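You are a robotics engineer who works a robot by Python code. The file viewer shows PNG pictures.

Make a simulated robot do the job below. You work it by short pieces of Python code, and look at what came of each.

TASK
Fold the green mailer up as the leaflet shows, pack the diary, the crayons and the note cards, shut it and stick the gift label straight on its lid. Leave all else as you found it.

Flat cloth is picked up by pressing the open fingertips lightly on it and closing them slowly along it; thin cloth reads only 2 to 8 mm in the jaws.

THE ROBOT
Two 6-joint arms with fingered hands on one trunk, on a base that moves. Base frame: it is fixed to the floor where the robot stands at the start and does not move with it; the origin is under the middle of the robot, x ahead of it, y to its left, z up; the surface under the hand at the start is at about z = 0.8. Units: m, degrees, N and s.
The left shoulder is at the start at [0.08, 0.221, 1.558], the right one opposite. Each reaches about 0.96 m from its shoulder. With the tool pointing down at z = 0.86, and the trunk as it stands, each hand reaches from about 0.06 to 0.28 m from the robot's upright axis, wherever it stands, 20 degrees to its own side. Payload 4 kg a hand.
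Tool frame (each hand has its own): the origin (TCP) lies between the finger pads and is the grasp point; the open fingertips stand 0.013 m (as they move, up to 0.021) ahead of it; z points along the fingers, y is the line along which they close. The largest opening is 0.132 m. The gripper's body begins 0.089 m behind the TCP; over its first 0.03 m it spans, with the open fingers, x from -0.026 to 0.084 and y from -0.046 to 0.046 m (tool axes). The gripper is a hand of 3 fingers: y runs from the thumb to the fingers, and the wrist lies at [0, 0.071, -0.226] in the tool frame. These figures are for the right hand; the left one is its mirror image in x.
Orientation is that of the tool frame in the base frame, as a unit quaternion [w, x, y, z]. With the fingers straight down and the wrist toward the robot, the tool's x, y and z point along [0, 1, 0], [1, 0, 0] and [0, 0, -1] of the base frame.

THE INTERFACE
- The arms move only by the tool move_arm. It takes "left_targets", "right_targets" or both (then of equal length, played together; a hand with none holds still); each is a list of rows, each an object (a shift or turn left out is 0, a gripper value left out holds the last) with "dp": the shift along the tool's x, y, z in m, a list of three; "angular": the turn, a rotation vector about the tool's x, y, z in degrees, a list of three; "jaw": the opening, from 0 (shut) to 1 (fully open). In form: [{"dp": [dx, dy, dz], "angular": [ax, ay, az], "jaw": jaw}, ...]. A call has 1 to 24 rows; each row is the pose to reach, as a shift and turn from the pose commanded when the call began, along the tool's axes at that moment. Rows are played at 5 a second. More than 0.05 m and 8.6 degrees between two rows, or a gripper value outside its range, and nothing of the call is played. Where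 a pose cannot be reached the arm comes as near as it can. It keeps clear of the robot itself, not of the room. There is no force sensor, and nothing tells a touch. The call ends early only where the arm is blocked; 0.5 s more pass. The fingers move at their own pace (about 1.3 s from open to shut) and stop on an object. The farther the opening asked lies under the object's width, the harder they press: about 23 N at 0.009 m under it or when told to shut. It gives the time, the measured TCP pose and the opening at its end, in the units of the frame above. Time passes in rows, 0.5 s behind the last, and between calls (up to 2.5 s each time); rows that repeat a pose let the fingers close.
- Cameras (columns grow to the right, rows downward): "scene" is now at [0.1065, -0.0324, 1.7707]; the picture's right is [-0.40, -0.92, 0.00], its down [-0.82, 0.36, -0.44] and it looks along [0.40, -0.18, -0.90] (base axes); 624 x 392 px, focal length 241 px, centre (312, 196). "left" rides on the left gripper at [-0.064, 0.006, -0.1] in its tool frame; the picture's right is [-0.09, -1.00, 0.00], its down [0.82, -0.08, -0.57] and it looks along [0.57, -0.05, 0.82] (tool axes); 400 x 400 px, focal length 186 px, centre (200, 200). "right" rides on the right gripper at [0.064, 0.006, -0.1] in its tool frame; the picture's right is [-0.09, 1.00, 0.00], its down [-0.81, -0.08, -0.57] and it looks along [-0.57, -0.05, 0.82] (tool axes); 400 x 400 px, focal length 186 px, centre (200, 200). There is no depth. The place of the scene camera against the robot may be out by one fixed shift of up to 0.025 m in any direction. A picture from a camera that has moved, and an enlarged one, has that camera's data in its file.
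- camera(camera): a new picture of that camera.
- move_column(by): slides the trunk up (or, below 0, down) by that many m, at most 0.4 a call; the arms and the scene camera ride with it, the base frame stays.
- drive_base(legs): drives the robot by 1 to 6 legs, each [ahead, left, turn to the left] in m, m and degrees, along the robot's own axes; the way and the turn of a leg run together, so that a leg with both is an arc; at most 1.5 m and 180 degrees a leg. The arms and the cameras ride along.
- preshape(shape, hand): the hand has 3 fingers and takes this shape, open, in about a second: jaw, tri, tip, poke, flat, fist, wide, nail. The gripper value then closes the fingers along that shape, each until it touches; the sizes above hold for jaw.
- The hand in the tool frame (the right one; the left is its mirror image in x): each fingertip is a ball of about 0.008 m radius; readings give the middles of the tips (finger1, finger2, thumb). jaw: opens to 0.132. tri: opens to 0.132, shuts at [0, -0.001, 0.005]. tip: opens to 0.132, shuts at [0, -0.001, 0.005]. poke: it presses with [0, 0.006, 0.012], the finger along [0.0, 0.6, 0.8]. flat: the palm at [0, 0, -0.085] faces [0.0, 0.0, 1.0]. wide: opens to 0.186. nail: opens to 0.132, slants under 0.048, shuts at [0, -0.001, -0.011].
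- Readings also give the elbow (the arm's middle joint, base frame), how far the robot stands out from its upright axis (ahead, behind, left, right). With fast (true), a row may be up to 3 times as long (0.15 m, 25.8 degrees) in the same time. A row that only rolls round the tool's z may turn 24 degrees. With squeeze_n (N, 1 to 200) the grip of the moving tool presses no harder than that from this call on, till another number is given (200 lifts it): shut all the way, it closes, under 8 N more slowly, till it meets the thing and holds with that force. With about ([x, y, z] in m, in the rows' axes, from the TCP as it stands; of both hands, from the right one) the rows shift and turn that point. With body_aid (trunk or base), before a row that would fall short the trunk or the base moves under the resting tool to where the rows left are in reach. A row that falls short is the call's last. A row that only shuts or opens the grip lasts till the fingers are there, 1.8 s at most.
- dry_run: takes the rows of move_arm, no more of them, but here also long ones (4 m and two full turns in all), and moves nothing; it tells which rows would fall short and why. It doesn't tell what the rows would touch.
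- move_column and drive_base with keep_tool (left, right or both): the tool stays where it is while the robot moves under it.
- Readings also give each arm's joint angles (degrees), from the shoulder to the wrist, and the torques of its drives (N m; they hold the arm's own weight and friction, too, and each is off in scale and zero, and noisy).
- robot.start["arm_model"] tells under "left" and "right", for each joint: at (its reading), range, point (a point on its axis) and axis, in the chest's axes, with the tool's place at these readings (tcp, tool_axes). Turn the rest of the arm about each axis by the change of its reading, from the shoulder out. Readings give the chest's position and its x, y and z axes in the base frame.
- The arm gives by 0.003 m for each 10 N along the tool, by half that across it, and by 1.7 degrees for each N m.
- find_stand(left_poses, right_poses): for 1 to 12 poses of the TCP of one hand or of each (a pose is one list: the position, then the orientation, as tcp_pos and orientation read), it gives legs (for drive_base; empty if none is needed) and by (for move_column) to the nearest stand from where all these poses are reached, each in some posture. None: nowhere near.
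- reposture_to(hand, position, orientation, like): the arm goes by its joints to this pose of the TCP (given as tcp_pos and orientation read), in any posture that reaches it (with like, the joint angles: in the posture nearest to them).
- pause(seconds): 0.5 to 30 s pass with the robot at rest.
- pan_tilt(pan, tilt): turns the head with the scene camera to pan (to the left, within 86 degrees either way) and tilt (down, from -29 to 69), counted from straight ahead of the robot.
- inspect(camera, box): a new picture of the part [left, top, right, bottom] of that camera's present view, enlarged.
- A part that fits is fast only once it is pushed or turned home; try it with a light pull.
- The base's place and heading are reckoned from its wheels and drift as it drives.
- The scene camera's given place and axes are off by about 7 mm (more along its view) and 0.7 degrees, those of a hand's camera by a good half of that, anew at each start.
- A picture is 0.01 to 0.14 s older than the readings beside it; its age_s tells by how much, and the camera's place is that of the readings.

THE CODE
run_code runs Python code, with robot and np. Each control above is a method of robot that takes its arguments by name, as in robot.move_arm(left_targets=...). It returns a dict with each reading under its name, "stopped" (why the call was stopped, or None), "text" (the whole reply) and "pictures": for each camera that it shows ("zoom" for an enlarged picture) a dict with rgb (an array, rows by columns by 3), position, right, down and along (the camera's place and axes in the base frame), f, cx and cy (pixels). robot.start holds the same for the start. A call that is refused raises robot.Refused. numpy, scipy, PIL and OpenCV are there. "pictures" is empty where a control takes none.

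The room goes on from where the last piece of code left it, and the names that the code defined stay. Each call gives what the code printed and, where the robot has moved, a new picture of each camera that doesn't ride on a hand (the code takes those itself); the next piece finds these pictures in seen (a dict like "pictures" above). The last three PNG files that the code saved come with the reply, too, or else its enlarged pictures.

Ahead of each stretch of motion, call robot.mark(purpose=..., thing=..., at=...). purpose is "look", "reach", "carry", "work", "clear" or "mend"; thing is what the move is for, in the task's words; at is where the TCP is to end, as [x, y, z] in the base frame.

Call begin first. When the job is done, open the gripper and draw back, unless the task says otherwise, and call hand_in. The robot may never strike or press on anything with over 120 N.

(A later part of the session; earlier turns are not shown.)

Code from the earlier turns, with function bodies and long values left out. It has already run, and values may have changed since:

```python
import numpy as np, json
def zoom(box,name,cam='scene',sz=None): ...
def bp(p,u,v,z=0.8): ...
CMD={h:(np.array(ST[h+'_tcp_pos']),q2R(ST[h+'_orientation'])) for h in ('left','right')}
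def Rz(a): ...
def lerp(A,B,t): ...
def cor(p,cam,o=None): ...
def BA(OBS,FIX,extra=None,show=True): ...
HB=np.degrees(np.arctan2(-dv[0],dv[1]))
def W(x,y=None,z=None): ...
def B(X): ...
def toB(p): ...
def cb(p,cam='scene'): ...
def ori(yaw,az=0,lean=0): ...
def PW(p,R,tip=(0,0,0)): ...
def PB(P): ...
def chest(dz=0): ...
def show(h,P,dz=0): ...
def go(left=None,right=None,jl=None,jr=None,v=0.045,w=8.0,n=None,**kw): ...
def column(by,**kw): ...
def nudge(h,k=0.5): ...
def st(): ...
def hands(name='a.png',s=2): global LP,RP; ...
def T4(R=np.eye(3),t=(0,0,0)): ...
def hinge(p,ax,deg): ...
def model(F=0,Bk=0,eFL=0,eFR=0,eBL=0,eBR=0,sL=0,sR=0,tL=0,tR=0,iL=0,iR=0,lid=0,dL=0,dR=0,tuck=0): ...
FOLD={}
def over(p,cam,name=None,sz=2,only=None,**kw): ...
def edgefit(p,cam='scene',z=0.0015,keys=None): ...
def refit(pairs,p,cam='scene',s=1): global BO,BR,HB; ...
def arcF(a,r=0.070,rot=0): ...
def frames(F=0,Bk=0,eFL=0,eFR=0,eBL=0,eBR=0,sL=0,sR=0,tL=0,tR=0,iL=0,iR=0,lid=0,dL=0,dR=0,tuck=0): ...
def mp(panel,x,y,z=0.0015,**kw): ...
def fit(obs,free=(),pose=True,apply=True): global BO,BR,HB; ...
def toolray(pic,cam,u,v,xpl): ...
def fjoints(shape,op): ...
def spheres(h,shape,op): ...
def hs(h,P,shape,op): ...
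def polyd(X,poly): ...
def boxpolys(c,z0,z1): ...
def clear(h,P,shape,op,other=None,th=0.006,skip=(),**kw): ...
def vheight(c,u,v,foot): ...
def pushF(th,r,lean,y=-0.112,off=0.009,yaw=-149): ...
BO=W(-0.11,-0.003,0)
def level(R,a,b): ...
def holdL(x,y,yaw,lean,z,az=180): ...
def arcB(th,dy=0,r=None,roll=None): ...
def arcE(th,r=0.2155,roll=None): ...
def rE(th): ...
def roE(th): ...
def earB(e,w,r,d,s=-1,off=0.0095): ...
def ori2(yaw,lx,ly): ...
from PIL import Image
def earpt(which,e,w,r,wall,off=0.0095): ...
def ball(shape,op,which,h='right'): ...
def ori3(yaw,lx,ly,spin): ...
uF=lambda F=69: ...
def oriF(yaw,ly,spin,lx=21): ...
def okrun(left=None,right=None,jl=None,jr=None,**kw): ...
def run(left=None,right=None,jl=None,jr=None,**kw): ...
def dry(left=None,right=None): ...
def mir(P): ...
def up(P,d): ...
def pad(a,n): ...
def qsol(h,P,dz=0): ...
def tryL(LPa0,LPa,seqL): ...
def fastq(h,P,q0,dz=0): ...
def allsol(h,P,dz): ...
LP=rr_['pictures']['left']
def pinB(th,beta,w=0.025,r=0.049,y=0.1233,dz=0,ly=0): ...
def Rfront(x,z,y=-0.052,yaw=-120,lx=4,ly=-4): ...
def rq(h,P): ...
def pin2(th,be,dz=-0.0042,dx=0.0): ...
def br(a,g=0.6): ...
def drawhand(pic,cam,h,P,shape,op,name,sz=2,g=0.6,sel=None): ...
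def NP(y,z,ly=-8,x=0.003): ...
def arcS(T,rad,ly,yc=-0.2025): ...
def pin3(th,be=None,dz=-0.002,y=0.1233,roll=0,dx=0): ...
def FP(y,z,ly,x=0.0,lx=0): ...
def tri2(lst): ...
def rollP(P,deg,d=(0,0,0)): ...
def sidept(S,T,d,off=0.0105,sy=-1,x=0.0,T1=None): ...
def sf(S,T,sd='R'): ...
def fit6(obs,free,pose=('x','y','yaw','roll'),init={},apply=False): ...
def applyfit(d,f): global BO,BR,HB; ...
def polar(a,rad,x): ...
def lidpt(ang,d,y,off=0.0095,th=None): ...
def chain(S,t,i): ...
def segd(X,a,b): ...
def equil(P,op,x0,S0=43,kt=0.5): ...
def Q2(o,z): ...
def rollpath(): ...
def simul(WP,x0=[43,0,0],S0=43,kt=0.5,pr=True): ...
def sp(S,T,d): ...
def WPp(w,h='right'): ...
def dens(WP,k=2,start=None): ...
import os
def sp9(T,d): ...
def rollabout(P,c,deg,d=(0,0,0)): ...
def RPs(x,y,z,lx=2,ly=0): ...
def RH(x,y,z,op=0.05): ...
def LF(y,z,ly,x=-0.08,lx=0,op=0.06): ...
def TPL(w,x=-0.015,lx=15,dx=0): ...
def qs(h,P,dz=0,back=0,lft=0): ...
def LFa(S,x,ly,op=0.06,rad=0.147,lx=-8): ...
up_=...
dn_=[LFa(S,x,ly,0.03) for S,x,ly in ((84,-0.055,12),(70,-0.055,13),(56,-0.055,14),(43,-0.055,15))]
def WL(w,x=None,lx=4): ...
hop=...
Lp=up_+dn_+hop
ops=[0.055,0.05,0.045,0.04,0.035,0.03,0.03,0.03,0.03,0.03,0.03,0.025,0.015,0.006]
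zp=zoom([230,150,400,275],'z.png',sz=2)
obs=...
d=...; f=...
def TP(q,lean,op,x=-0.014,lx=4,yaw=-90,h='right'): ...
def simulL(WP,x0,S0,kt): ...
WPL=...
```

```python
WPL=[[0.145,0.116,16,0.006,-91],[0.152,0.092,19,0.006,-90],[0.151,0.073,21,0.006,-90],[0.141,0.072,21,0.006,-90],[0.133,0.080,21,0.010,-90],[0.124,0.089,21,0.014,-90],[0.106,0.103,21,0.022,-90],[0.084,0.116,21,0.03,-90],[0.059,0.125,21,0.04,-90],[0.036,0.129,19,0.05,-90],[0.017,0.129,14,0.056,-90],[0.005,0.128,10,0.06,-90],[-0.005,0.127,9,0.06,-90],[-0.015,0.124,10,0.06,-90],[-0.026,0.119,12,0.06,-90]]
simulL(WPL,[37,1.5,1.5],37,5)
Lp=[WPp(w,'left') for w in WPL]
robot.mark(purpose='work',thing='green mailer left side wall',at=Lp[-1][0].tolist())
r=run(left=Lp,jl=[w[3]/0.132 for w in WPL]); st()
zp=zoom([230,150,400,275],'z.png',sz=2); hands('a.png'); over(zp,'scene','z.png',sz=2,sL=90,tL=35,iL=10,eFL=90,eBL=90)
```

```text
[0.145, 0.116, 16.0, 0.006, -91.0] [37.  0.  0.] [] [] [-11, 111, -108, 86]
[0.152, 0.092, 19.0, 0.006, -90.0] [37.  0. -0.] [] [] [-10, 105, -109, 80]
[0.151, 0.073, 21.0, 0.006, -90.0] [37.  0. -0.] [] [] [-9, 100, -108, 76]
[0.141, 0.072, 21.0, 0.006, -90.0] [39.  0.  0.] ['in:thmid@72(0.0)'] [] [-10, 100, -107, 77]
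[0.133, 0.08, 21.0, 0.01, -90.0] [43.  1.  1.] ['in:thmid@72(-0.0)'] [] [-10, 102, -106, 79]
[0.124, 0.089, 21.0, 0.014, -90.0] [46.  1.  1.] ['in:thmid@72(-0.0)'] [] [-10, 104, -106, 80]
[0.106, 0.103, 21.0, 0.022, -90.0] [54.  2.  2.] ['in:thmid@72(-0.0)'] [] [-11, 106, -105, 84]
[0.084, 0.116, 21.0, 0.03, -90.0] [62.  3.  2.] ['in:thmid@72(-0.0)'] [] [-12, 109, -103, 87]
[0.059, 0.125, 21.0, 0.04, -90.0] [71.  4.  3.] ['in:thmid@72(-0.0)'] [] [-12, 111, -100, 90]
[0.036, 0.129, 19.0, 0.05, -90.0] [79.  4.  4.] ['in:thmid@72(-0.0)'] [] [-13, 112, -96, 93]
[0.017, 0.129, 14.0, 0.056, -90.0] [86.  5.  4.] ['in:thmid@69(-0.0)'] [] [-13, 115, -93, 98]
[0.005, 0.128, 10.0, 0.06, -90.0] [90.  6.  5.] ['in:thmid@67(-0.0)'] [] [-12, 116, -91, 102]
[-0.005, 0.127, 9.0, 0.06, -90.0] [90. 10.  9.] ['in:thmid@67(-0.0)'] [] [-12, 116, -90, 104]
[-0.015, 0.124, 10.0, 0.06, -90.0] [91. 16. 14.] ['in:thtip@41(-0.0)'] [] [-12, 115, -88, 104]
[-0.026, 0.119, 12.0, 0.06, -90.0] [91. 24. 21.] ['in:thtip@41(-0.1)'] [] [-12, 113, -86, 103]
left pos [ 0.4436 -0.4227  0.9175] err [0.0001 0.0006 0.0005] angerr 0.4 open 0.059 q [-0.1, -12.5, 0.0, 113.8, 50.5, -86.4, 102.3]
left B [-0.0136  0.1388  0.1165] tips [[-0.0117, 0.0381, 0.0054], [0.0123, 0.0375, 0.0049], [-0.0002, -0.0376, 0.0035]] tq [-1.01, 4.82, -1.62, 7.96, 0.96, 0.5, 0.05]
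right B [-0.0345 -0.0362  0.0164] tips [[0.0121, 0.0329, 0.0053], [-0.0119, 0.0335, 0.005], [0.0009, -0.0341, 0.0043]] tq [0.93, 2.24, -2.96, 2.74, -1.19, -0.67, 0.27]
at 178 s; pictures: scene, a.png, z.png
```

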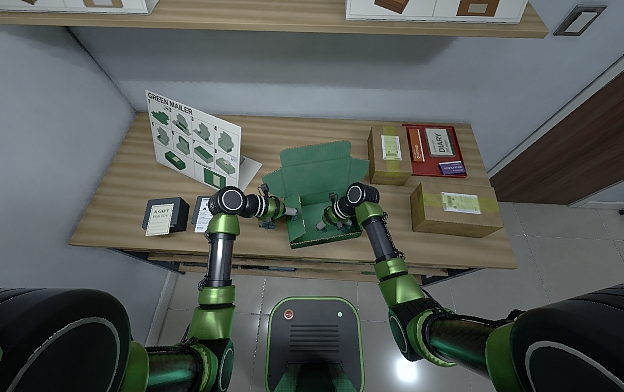

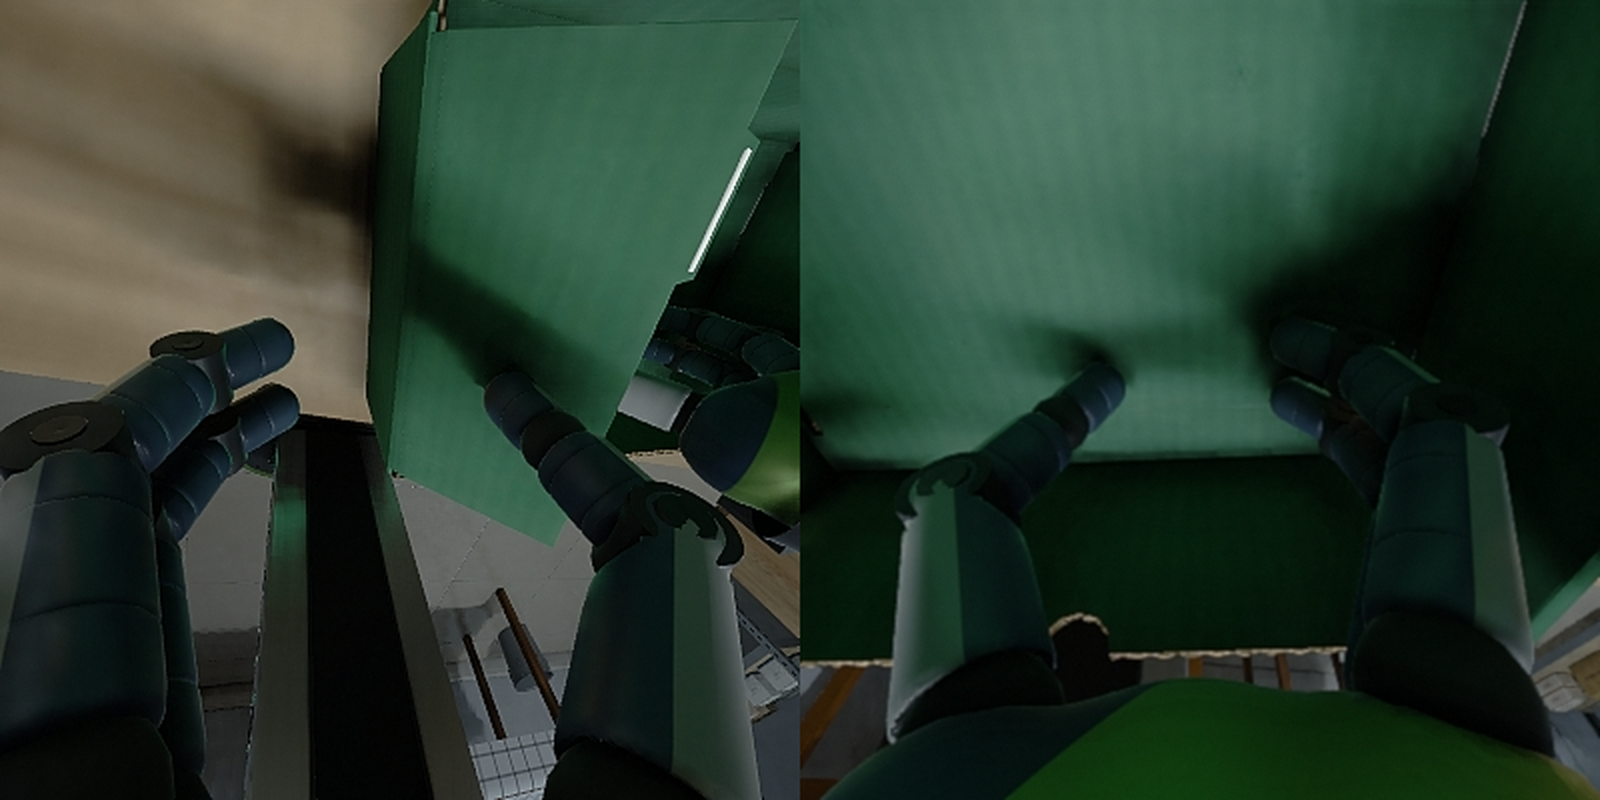

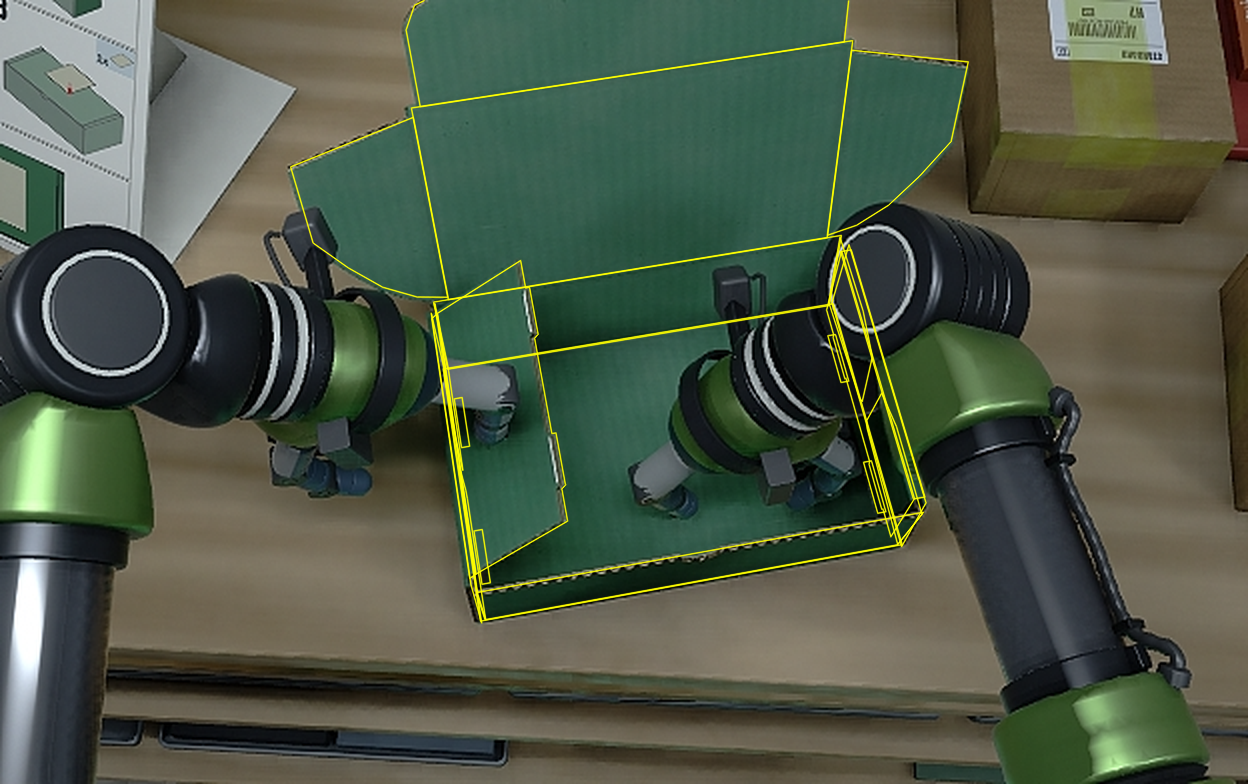

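```python
W3=[sp(90,60,0.042)+[17,0.058,-90],sp(90,75,0.043)+[21,0.055,-90],sp(90,90,0.044)+[23,0.052,-90],sp9(102,0.046)+[19,0.052,-90],sp9(112,0.047)+[15,0.052,-90],sp9(122,0.048)+[11,0.047,-90]]
for T,le in ((132,7),(142,4),(152,2),(161,2)):
    o_,z_=sp9(T,0.049); W3.append([o_,z_,le,(0.0093-o_)/np.cos(np.radians(le))-0.016,-90])
Lp=[WPp(w,'left') for w in W3]; ops=[w[3] for w in W3]
p,R=PB(Lp[-1]); fpt=p+R@ball('jaw',ops[-1],'ff','left'); print(fpt)
def PinL(lean,z,y=0.1228,x=-0.014): return mir(PW((x,-y,z),ori2(-90,4,-lean),(0,0,0.004)))
Lp+=[PinL(5,0.0335,0.1205),PinL(8,0.0345,0.1222),PinL(10,0.035),PinL(10,0.035)]; ops+=[0.010,0.0,0.0,0.0]
for P,op in zip(Lp,ops): print(np.round(PB(P)[0],4),round(op,4),[c for c in clear('left',P,'jaw',op,other=('right',CMD['right'],'jaw',0.05),skip=('sL','tL','iL','eFL','eBL'),th=0.01)],qs('left',P))
robot.mark(purpose='work',thing='green mailer left inner wall',at=Lp[-1][0].tolist())
r=run(left=Lp,jl=[o_/0.132 for o_ in ops]); st()
zp=zoom([270,185,330,255],'z.png',sz=2); hands('a.png')
```

```text
[-0.0139  0.1353  0.0328]
[-0.0136  0.1279  0.1062] 0.058 [] [-12, 110, -84, 99]
[-0.0134  0.1178  0.0947] 0.055 [] [-12, 106, -82, 95]
[-0.0134  0.1107  0.0827] 0.052 [] [-12, 103, -80, 92]
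[-0.0136  0.1063  0.0707] 0.052 [] [-12, 103, -78, 94]
[-0.0137  0.1066  0.0646] 0.052 [] [-11, 103, -76, 97]
[-0.0139  0.1057  0.0589] 0.047 ['HAND thmid-thprox 36'] [-11, 103, -75, 100]
[-0.0141  0.1067  0.053 ] 0.0429 ['HAND thmid-thprox 33'] [-10, 102, -74, 103]
[-0.0142  0.109   0.0477] 0.0374 ['HAND thmid-thprox 34'] [-10, 102, -74, 105]
[-0.0143  0.112   0.0428] 0.031 ['HAND thprox-thprox 34'] [-9, 101, -74, 106]
[-0.0143  0.1152  0.0385] 0.0246 ['HAND thprox-thprox 36'] [-10, 101, -74, 105]
[-0.0143  0.1208  0.0375] 0.01 [] [-10, 101, -74, 101]
[-0.0143  0.1228  0.0385] 0.0 [] [-11, 100, -75, 98]
[-0.0143  0.1235  0.0389] 0.0 [] [-11, 100, -75, 96]
[-0.0143  0.1235  0.0389] 0.0 [] [-11, 100, -75, 96]
left pos [ 0.445  -0.4415  0.8382] err [ 0.0009 -0.0035 -0.0017] angerr 0.3 open 0.0247 q [-4.8, -11.5, 0.0, 100.4, 49.0, -75.2, 95.9]
left B [-0.0137  0.1199  0.0372] tips [[-0.0119, 0.0158, 0.0036], [0.0126, 0.016, 0.0027], [0.0003, -0.0187, 0.0035]] tq [0.95, 5.09, -1.39, 9.7, -0.23, 0.09, 0.09]
right B [-0.0346 -0.0363  0.017 ] tips [[0.0121, 0.0329, 0.0053], [-0.0119, 0.0335, 0.005], [-0.0003, -0.0334, 0.005]] tq [1.63, 1.68, -2.61, 2.32, -1.71, -0.58, 0.14]
at 181 s; pictures: scene, z.png, a.png
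```

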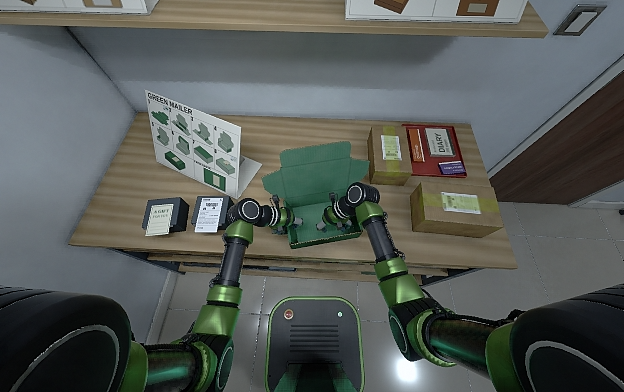

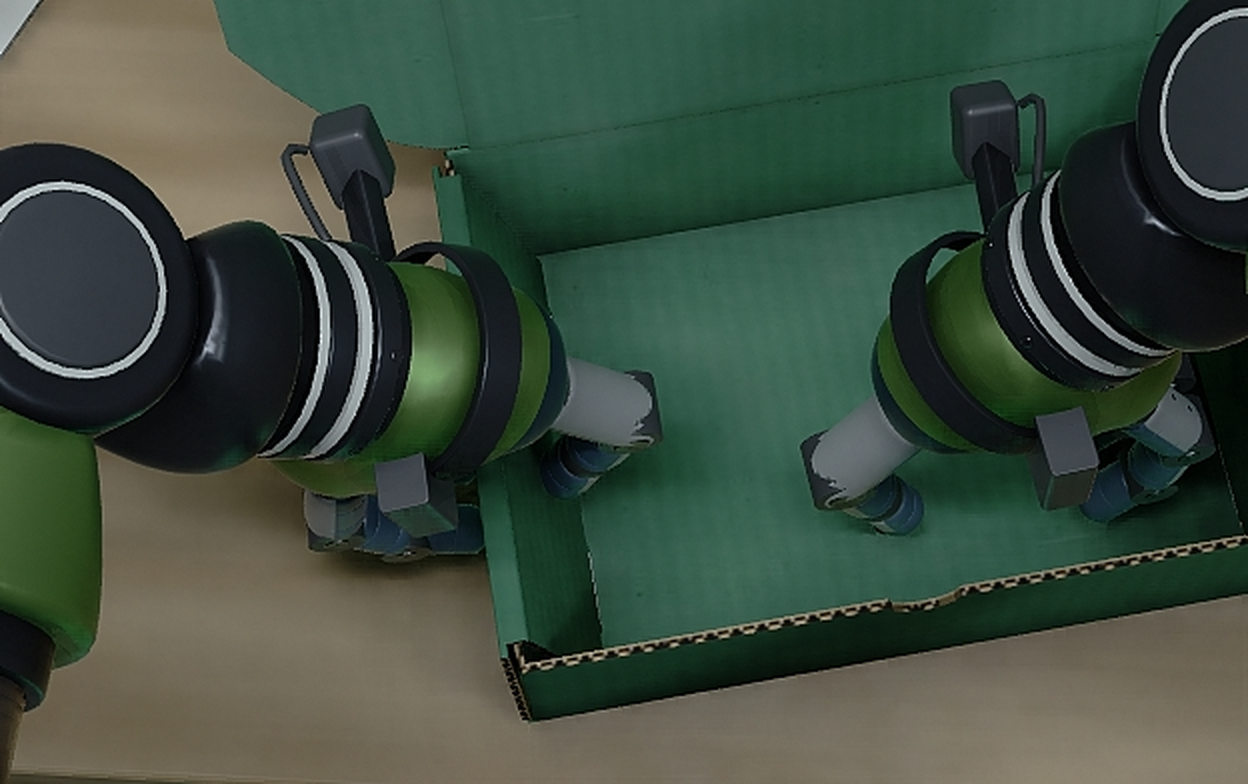

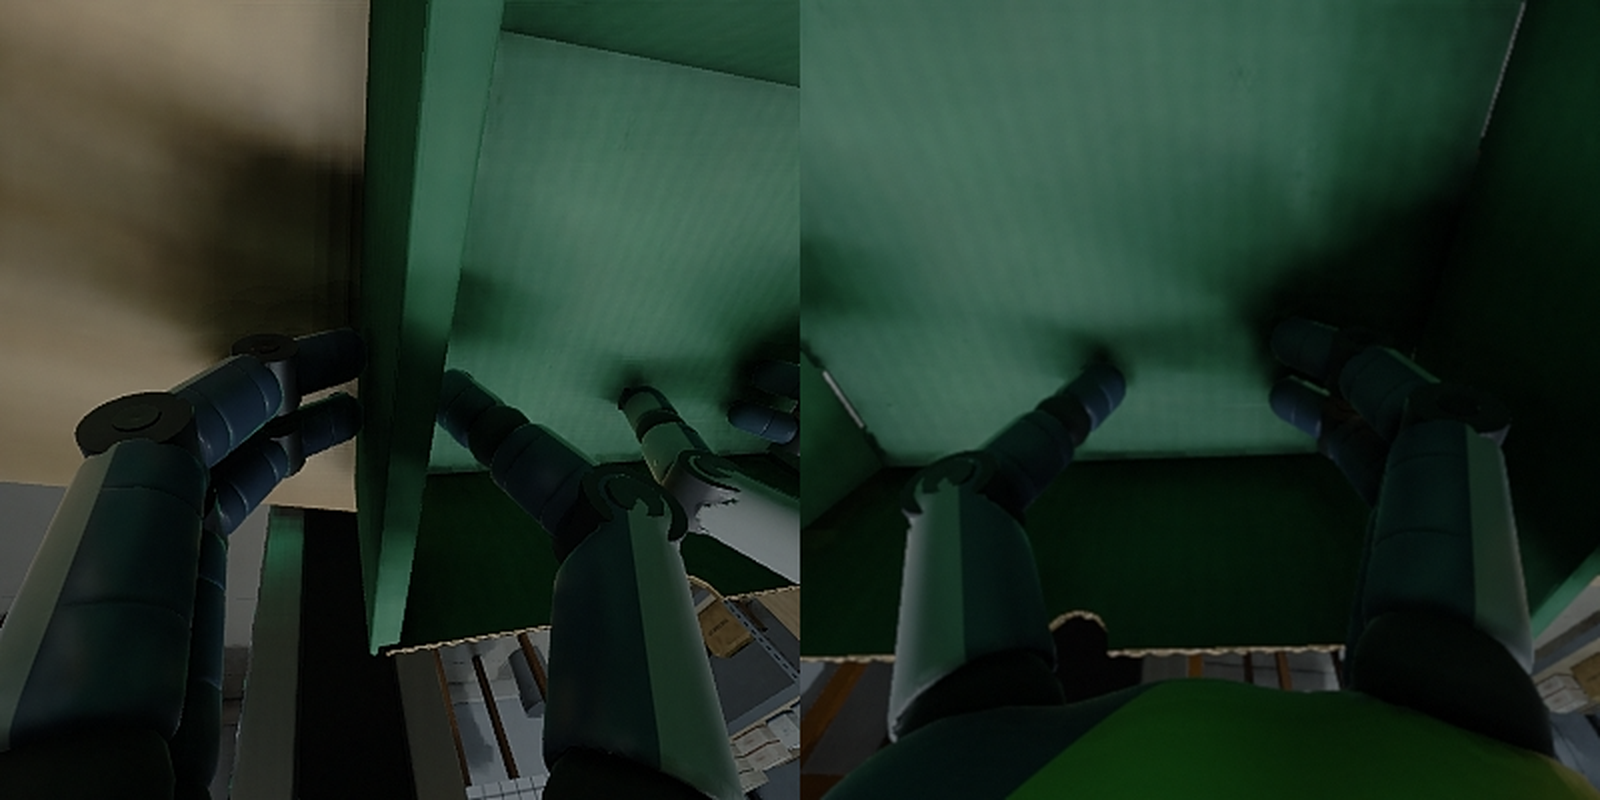

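```python
A=CMD['left']; pA,RA=PB(A); cpt=pA+RA@np.array([0,0.016,0.003]); print(cpt)
for deg in (0,-4,-7,-10):
    P=rollabout(A,cpt,deg)
    print(deg,np.round(PB(P)[1][:,2],2),[clear('left',P,'jaw',op,sL=90,tL=90,iL=90 if op<0.015 else 72,eFL=90,eBL=90,th=0.006,skip=('eFL','eBL','sL')) for op in (0.02,0.008)])
```

```text
[-0.0139  0.1387  0.0332]
0 [ 0.07 -0.17 -0.98] [['iL-thtip -6', 'iL-thdist -0'], ['iL-thtip 1', 'iL-thdist 5', 'iL-f1tip 6']]
-4 [ 0.07 -0.24 -0.97] [['iL-thtip -6', 'iL-thdist -1'], ['iL-thtip 0', 'iL-thdist 4', 'iL-f2tip 6']]
-7 [ 0.07 -0.29 -0.95] [['iL-thtip -6', 'iL-thdist -1'], ['iL-thtip 0', 'iL-thdist 3', 'iL-f2tip 6']]
-10 [ 0.07 -0.34 -0.94] [['iL-thtip -6', 'iL-thdist -1'], ['tL-thmid 6', 'iL-thtip -0', 'iL-thdist 3', 'iL-thmid 6']]
at 181 s; pictures: none, as the robot has not moved
```

```python
Lp=[rollabout(A,cpt,-3,(0,0.0005,0)),rollabout(A,cpt,-6,(0,0.001,0)),rollabout(A,cpt,-9,(0,0.001,0)),rollabout(A,cpt,-9,(0,0.001,0))]
robot.mark(purpose='work',thing='green mailer left inner wall',at=Lp[-1][0].tolist())
r=run(left=Lp,jl=0.0); st()
zp=zoom([270,185,330,255],'z.png',sz=2); hands('a.png')
```

```text
left pos [ 0.4428 -0.4365  0.8401] err [-0.0011 -0.0006 -0.0021] angerr 0.3 open 0.016 q [1.5, -12.2, 0.0, 97.8, 59.3, -77.8, 87.6]
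left B [-0.0155  0.1251  0.0391] tips [[-0.0115, 0.0113, 0.0031], [0.0125, 0.0127, 0.0031], [-0.0004, -0.0106, 0.0008]] tq [0.5, 6.91, -1.26, 11.76, 1.68, 0.13, -0.05]
right B [-0.0356 -0.0368  0.0167] tips [[0.0121, 0.0329, 0.0053], [-0.0117, 0.0356, 0.0062], [-0.0007, -0.0345, 0.0043]] tq [1.48, 2.22, -3.0, 1.88, -1.14, -0.39, 0.04]
at 183 s; pictures: scene, z.png, a.png
```

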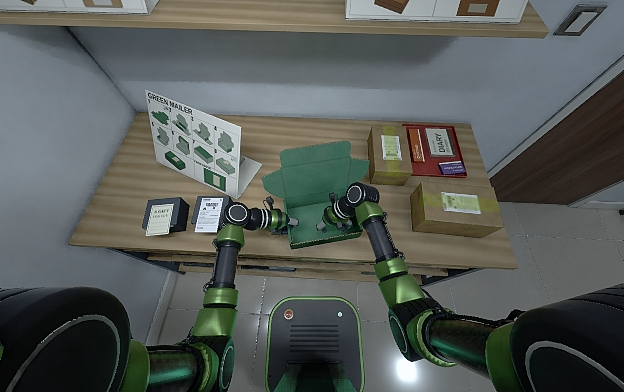

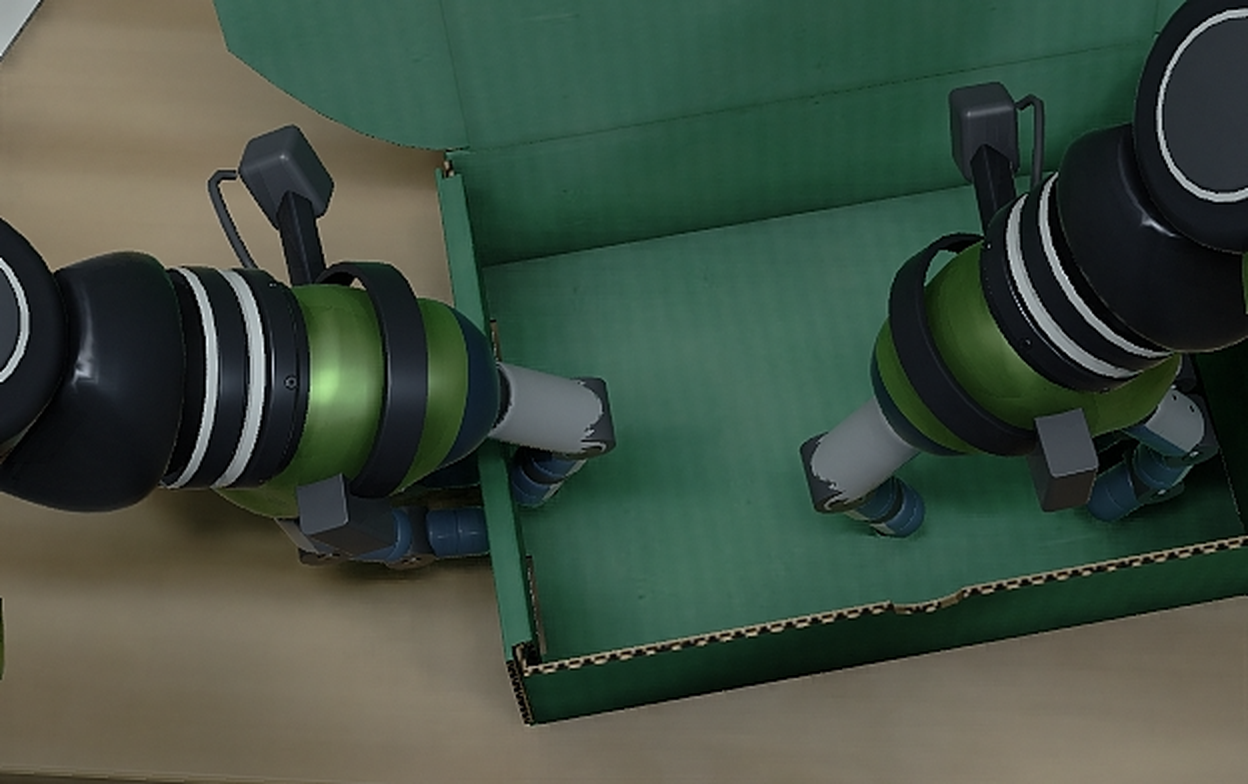

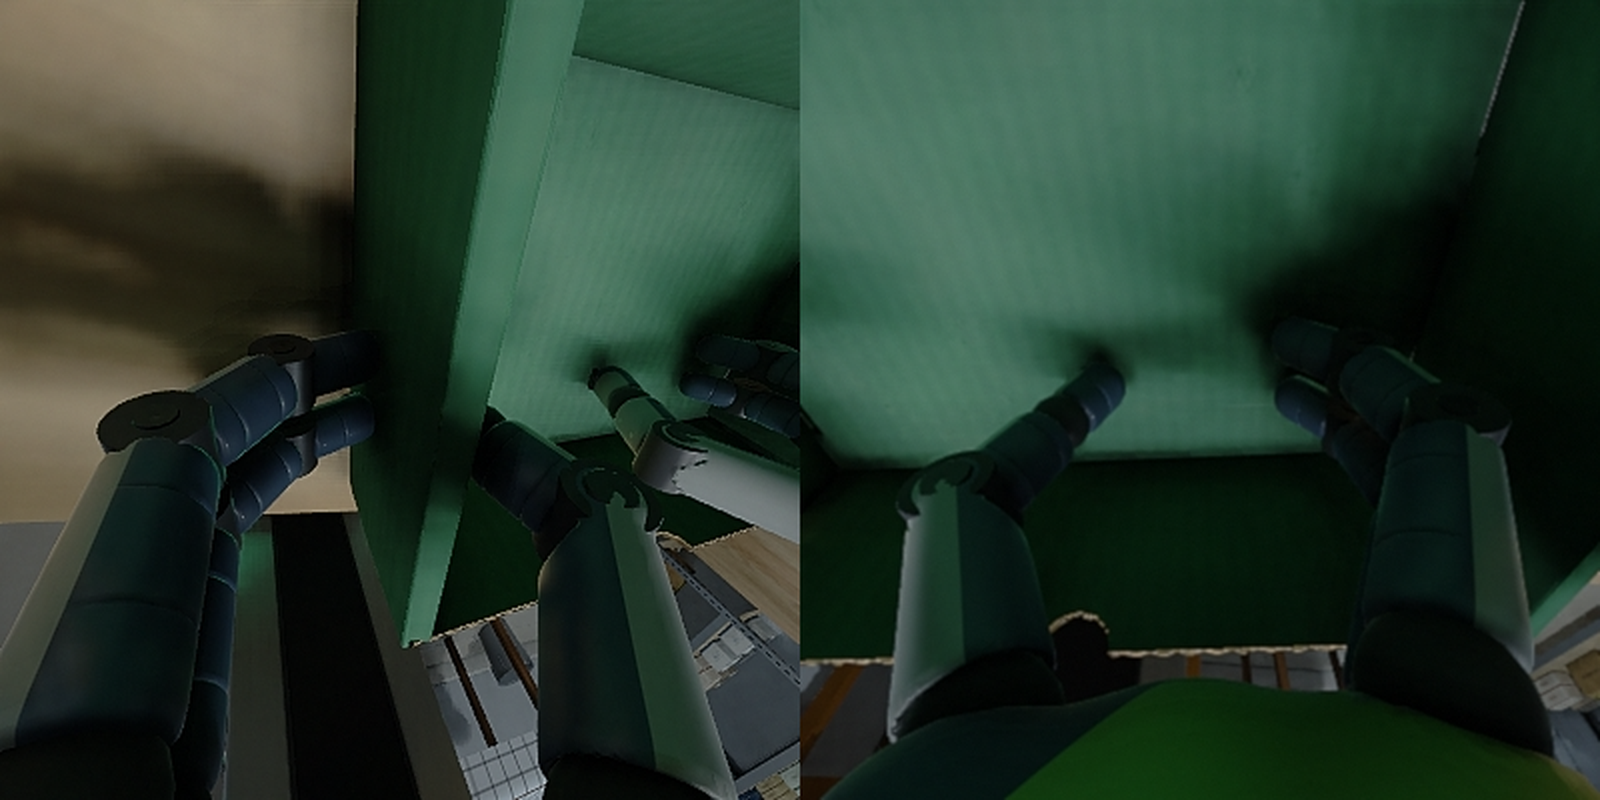

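```python
A=CMD['left']; pA,RA=PB(A); cpt=pA+RA@np.array([0,0.012,0.003])
Lp=[rollabout(A,cpt,6,(0,0,-0.002)),rollabout(A,cpt,12,(0,0,-0.005)),rollabout(A,cpt,18,(0,0,-0.007)),rollabout(A,cpt,18,(0,0,-0.009))]
z0=zoom([0,190,60,250],'z1.png',cam='right')
robot.mark(purpose='work',thing='green mailer left inner wall tabs',at=Lp[-1][0].tolist())
r=run(left=Lp,jl=0.0); st()
z1=zoom([0,190,60,250],'z1.png',cam='right'); z2=zoom([315,10,385,90],'z1.png',cam='right'); os.remove('z1.png')
Image.fromarray(np.hstack([br(z0['rgb'],0.45),br(z1['rgb'],0.45),br(z2['rgb'],0.45)])).resize((1800,600),Image.LANCZOS).save('r.png')
zp=zoom([270,185,330,255],'z.png',sz=2)
```

```text
left pos [ 0.4437 -0.4385  0.8359] err [-0.0004 -0.001   0.0062] angerr 0.7 open 0.0155 q [-10.5, -10.4, 0.0, 101.2, 38.5, -74.3, 103.3]
left B [-0.0147  0.123   0.0349] tips [[-0.0115, 0.0113, 0.0031], [0.0118, 0.0109, 0.0032], [0.0003, -0.0086, 0.0009]] tq [-0.12, 0.18, -1.93, 3.59, -0.65, 0.29, -0.06]
right B [-0.0355 -0.0371  0.0166] tips [[0.0121, 0.0329, 0.0053], [-0.0119, 0.034, 0.0055], [-0.0002, -0.0343, 0.0039]] tq [0.99, 1.42, -2.86, 2.24, -1.08, -0.86, 0.32]
at 184 s; pictures: scene, r.png, z.png
```

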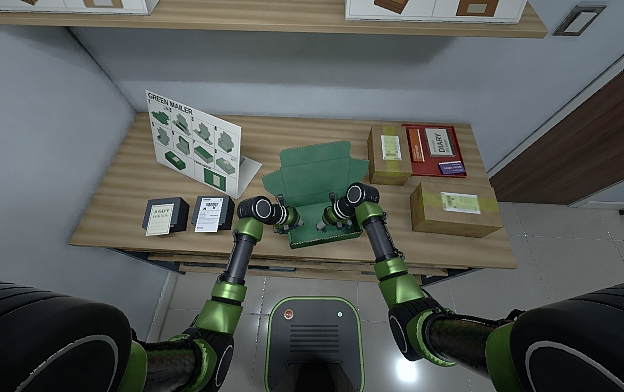

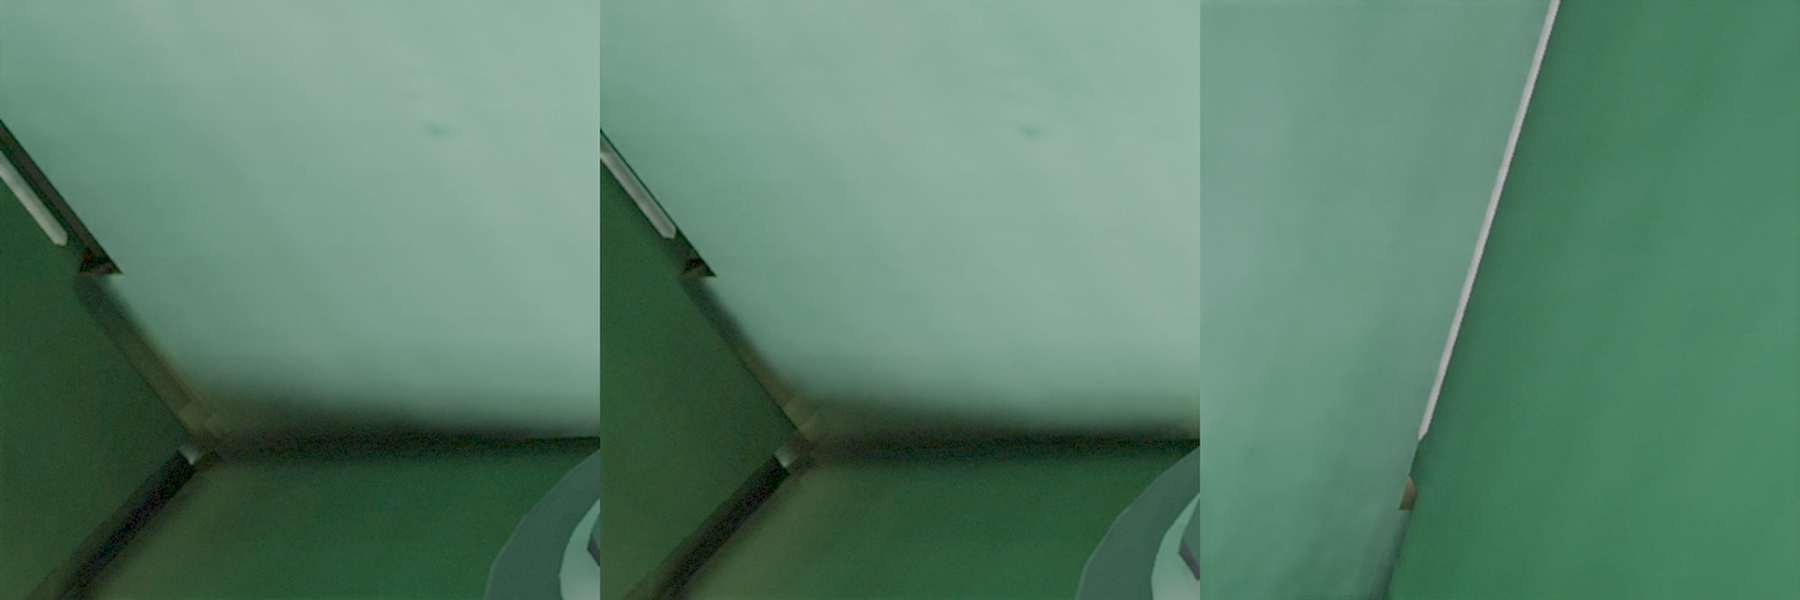

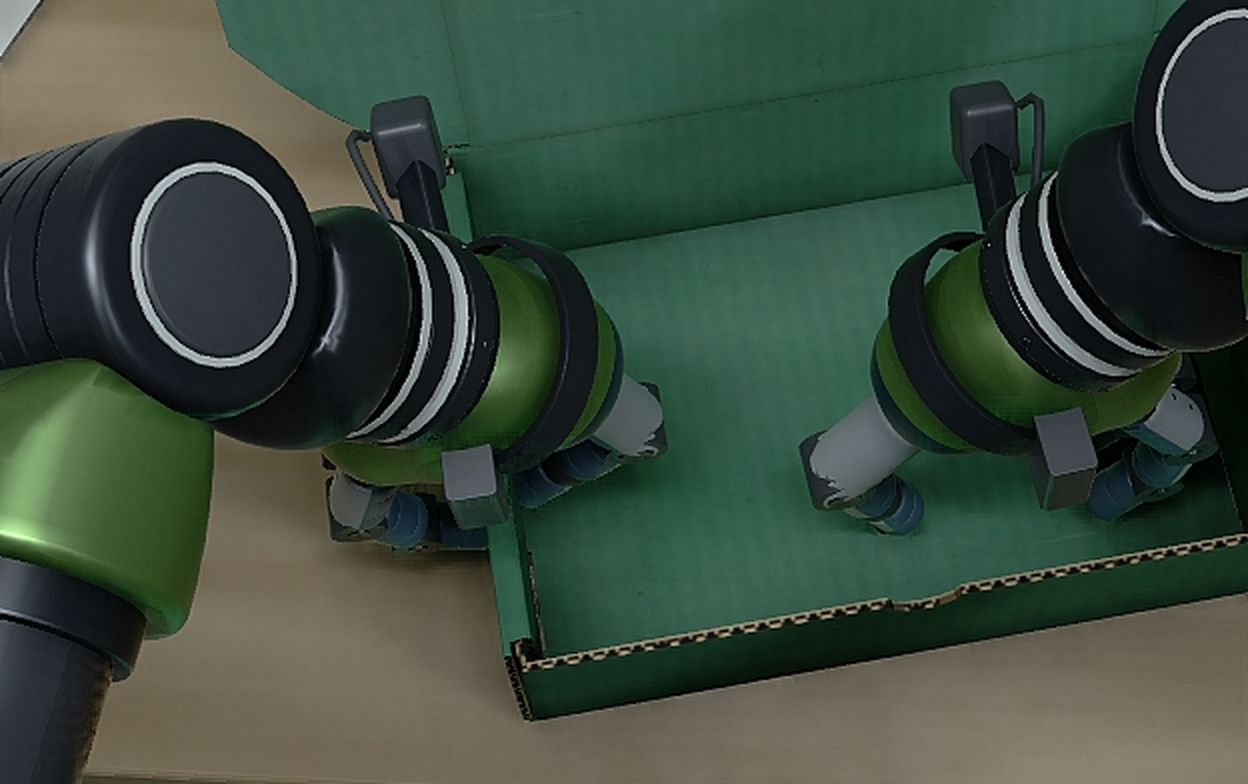

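```python
A=CMD['left']
l1=PinL(2,0.033,0.1235); l2=PinL(1,0.048,0.1235); l3=PinL(0,0.088,0.124); l4=mir(PW((-0.025,-0.135,0.125),ori2(-84,8,0),(0,0,0.004))); l5=mir(PW((-0.04,-0.15,0.155),ori2(-77,8,0),(0,0,0.004)))
Ar=CMD['right']
r1=RH(-0.034,-0.038,0.02); r2=RH(-0.034,-0.04,0.06); r3=PW((-0.034,-0.048,0.10),ori2(-85,3,0),(0,0,0.004)); r4=PW((-0.034,-0.075,0.135),ori2(-78,6,0),(0,0,0.004)); r5=PW((-0.034,-0.11,0.16),ori2(-71,8,0),(0,0,0.004))
Lp=[lerp(A,l1,0.3),l1,l2,l3,l4,l5]; Rp=[Ar,r1,r2,r3,r4,r5]
FOLD.update(sL=90,tL=90,iL=90,eFL=90,eBL=90)
for P,Q in zip(Lp,Rp): print(clear('left',P,'jaw',0.05,other=('right',Q,'jaw',0.05)),clear('right',Q,'jaw',0.05),qs('left',P),qs('right',Q))
robot.mark(purpose='clear',thing='green mailer side walls',at=l5[0].tolist())
r=run(left=Lp,right=Rp,jl=[0.03/0.132,0.05/0.132]); st()
zp=zoom([270,170,380,262],'z.png',sz=2); hands('a.png')
```

```text
['HAND thprox-thprox 35'] ['base-thtip -6', 'base-f1tip -5', 'base-f2tip -5', 'table-thtip -4'] [-10, 99, -74, 103] [-1, 88, -87, 88]
['HAND thprox-thprox 31'] [] [-10, 101, -74, 103] [-1, 90, -88, 92]
['HAND thprox-thprox 32'] [] [-10, 103, -76, 106] [-1, 97, -93, 96]
[] [] [-10, 110, -82, 111] [-2, 104, -100, 93]
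[] [] [-12, 118, -88, 107] [-2, 110, -109, 86]
[] [] [-13, 124, -97, 103] None
DRY FAIL right hand would fall short: row 6 (row 6: joint 5 at its end (1 is at the shoulder); short by 0.017 m and 3.0 degrees; the last pose is in reach with the trunk moved by 0.05 m; with body_aid the robot looks for a place from which the rows are in reach)
left fingertips at the last pose, as now bent (base frame): [[0.43, -0.403, 0.959], [0.406, -0.401, 0.956], [0.415, -0.422, 0.959]]
right fingertips at the last pose, as now bent (base frame): [[0.466, -0.697, 0.965], [0.445, -0.708, 0.961], [0.428, -0.64, 0.961]]

Traceback (most recent call last):
  File "code194", line 9, in <module>
    r=run(left=Lp,right=Rp,jl=[0.03/0.132,0.05/0.132]); st()
  File "code91", line 12, in run
    if not okrun(left,right,jl,jr): raise RuntimeError('not reachable')
                                    ^^^^^^^^^^^^^^^^^^^^^^^^^^^^^^^^^^^
RuntimeError: not reachable
at 184 s; pictures: scene
```

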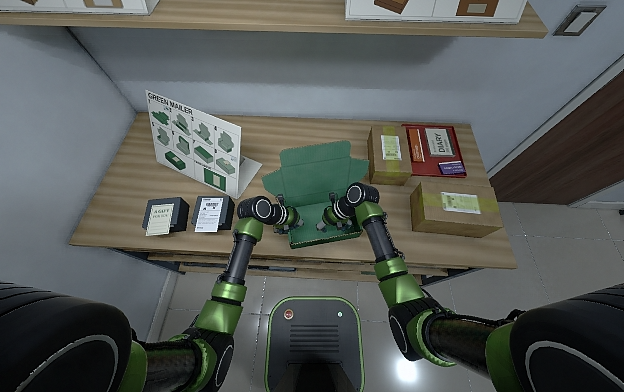

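```python
zt=zoom([392,115,480,185],'z.png',sz=2); print(zt['rgb'].shape, zt['position'])
```

```text
(392, 624, 3) [ 0.1288 -0.4973  1.6834]
at 184 s; pictures: z.png
```

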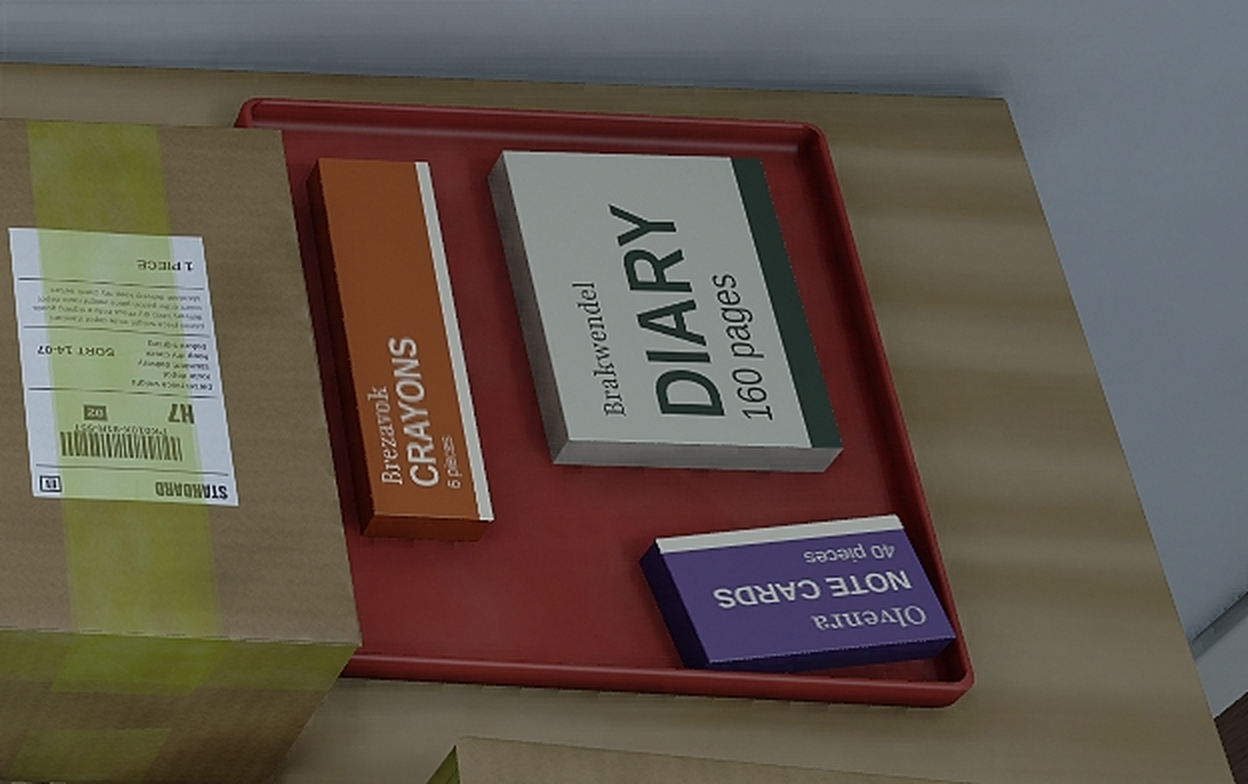

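```python
from scipy.optimize import least_squares
def boxfit(obs,x0,z0=0.805,fixsize=None):
    # obs: list of (cam,scale,[(sx,sy,top,u,v)])
    def res(v):
        x,y,a,L,Wd,H=v; out=[]
        for c,s,pts in obs:
            for sx,sy,t,u,w in pts:
                X=np.array([x,y,z0])+Rz(a)@np.array([sx*L/2,sy*Wd/2,t*H]); q=X-np.array(c['position']); z=q@np.array(c['along'])
                out+=[(q@np.array(c['right'])-(u/s-c['cx'])*z/c['f'])*1000,(q@np.array(c['down'])-(w/s-c['cy'])*z/c['f'])*1000]
        if fixsize is not None: out+=list((np.array([L,Wd,H])-fixsize)*1000)
        return np.array(out)
    s=least_squares(res,x0); print(np.round(s.x,4),np.round(s.fun,1).tolist()); return s.x
c=cor(zt,'scene')
IT={}
IT['diary']=boxfit([(c,2,[(1,1,1,503,151),(1,-1,1,760,159),(-1,-1,1,843,449),(-1,1,1,568,441),(1,1,0,488,174),(-1,1,0,553,462),(-1,-1,0,826,471)])],[0.75,-1.2,-9,0.15,0.1,0.02])
IT['crayons']=boxfit([(c,2,[(1,1,1,319,158),(1,-1,1,428,163),(-1,-1,1,494,520),(-1,1,1,373,514),(1,1,0,308,176),(-1,1,0,361,534),(-1,-1,0,482,541)])],[0.75,-1.1,-9,0.15,0.05,0.02])
IT['cards']=boxfit([(c,2,[(1,1,1,656,539),(1,-1,1,896,515),(-1,-1,1,955,637),(-1,1,1,706,663),(1,1,0,640,558)])],[0.62,-1.2,0,0.055,0.09,0.02])
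for u,v in ((245,98),(825,124),(973,690),(345,665)): print('tray',np.round(bp(c,u/2,v/2,0.818),3))
for u,v in ((1007,98),(1225,784),(0,63)): print('table',np.round(bp(c,u/2,v/2,0.801),3))
print(BO,HB)
```

```text
[ 0.7907 -1.1367 -8.7098  0.1497  0.1058  0.0137] [-0.4, -0.1, -0.0, 0.1, 0.2, 0.3, 0.1, -0.3, 0.2, 0.1, 0.1, -0.1, -0.2, 0.1]
[  0.7853  -1.0264 -10.0956   0.1825   0.0456   0.012 ] [-0.4, -0.4, 0.5, -0.2, -0.1, 0.5, 0.1, 0.3, -0.0, 0.6, 0.3, -0.3, -0.4, -0.5]
[ 0.6489 -1.1389  0.2921  0.056   0.0957  0.0123] [-0.6, 0.0, -0.0, 0.4, 0.1, 0.1, 0.7, -0.5, -0.1, -0.1]
tray [ 0.914 -0.998  0.818]
tray [ 0.873 -1.235  0.818]
tray [ 0.598 -1.184  0.818]
tray [ 0.633 -0.956  0.818]
table [ 0.894 -1.333  0.801]
table [ 0.557 -1.273  0.801]
table [ 0.961 -0.909  0.801]
[ 0.4678 -0.56    0.801 ] 4.374097781428572
at 184 s; pictures: none, as the robot has not moved
```

```python
zb=zoom([130,235,530,392],'z.png',sz=2); Image.fromarray(br(zb['rgb'],0.7)).resize((1248,784),Image.LANCZOS).save('z.png')
am=robot.start['arm_model']['right']
print(am if not isinstance(am,dict) else {k:(v if k!='joints' else None) for k,v in am.items()})
Image.fromarray(br(robot.start['pictures']['scene']['rgb'],0.7)).resize((1248,784),Image.LANCZOS).save('s.png')
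```

```text
{'at': [0.01, 38.82, 0.0, 37.19, 0.0, -115.88, 0.0], 'range': [[-107.0, 107.0], [-66.0, 124.0], [0.0, 0.0], [2.0, 147.0], [-164.0, 164.0], [-115.0, 115.0], [-172.0, 172.0]], 'point': [[0.0744, -0.2193, 0.1042], [0.0747, -0.2194, 0.0006], [0.1455, -0.2195, -0.0868], [0.3403, -0.2197, -0.2669], [0.4375, -0.2198, -0.3298], [0.6634, -0.2198, -0.3853], [0.6187, -0.2199, -0.4391]], 'axis': [[0.0034, -0.0009, -1.0], [-0.0001, -1.0, 0.0009], [0.0, 0.0, 0.0], [-0.0001, -1.0, 0.0009], [0.9712, -0.0003, -0.2385], [-0.0001, -1.0, 0.001], [-0.6385, -0.0007, -0.7696]], 'slides': [False, False, False, False, False, False, False], 'tcp': [0.5939, -0.22, -0.6113], 'tool_axes': [[0.0001, 1.0, -0.001], [1.0, -0.0001, 0.0056], [0.0056, -0.001, -1.0]]}
at 184 s; pictures: z.png, s.png
```

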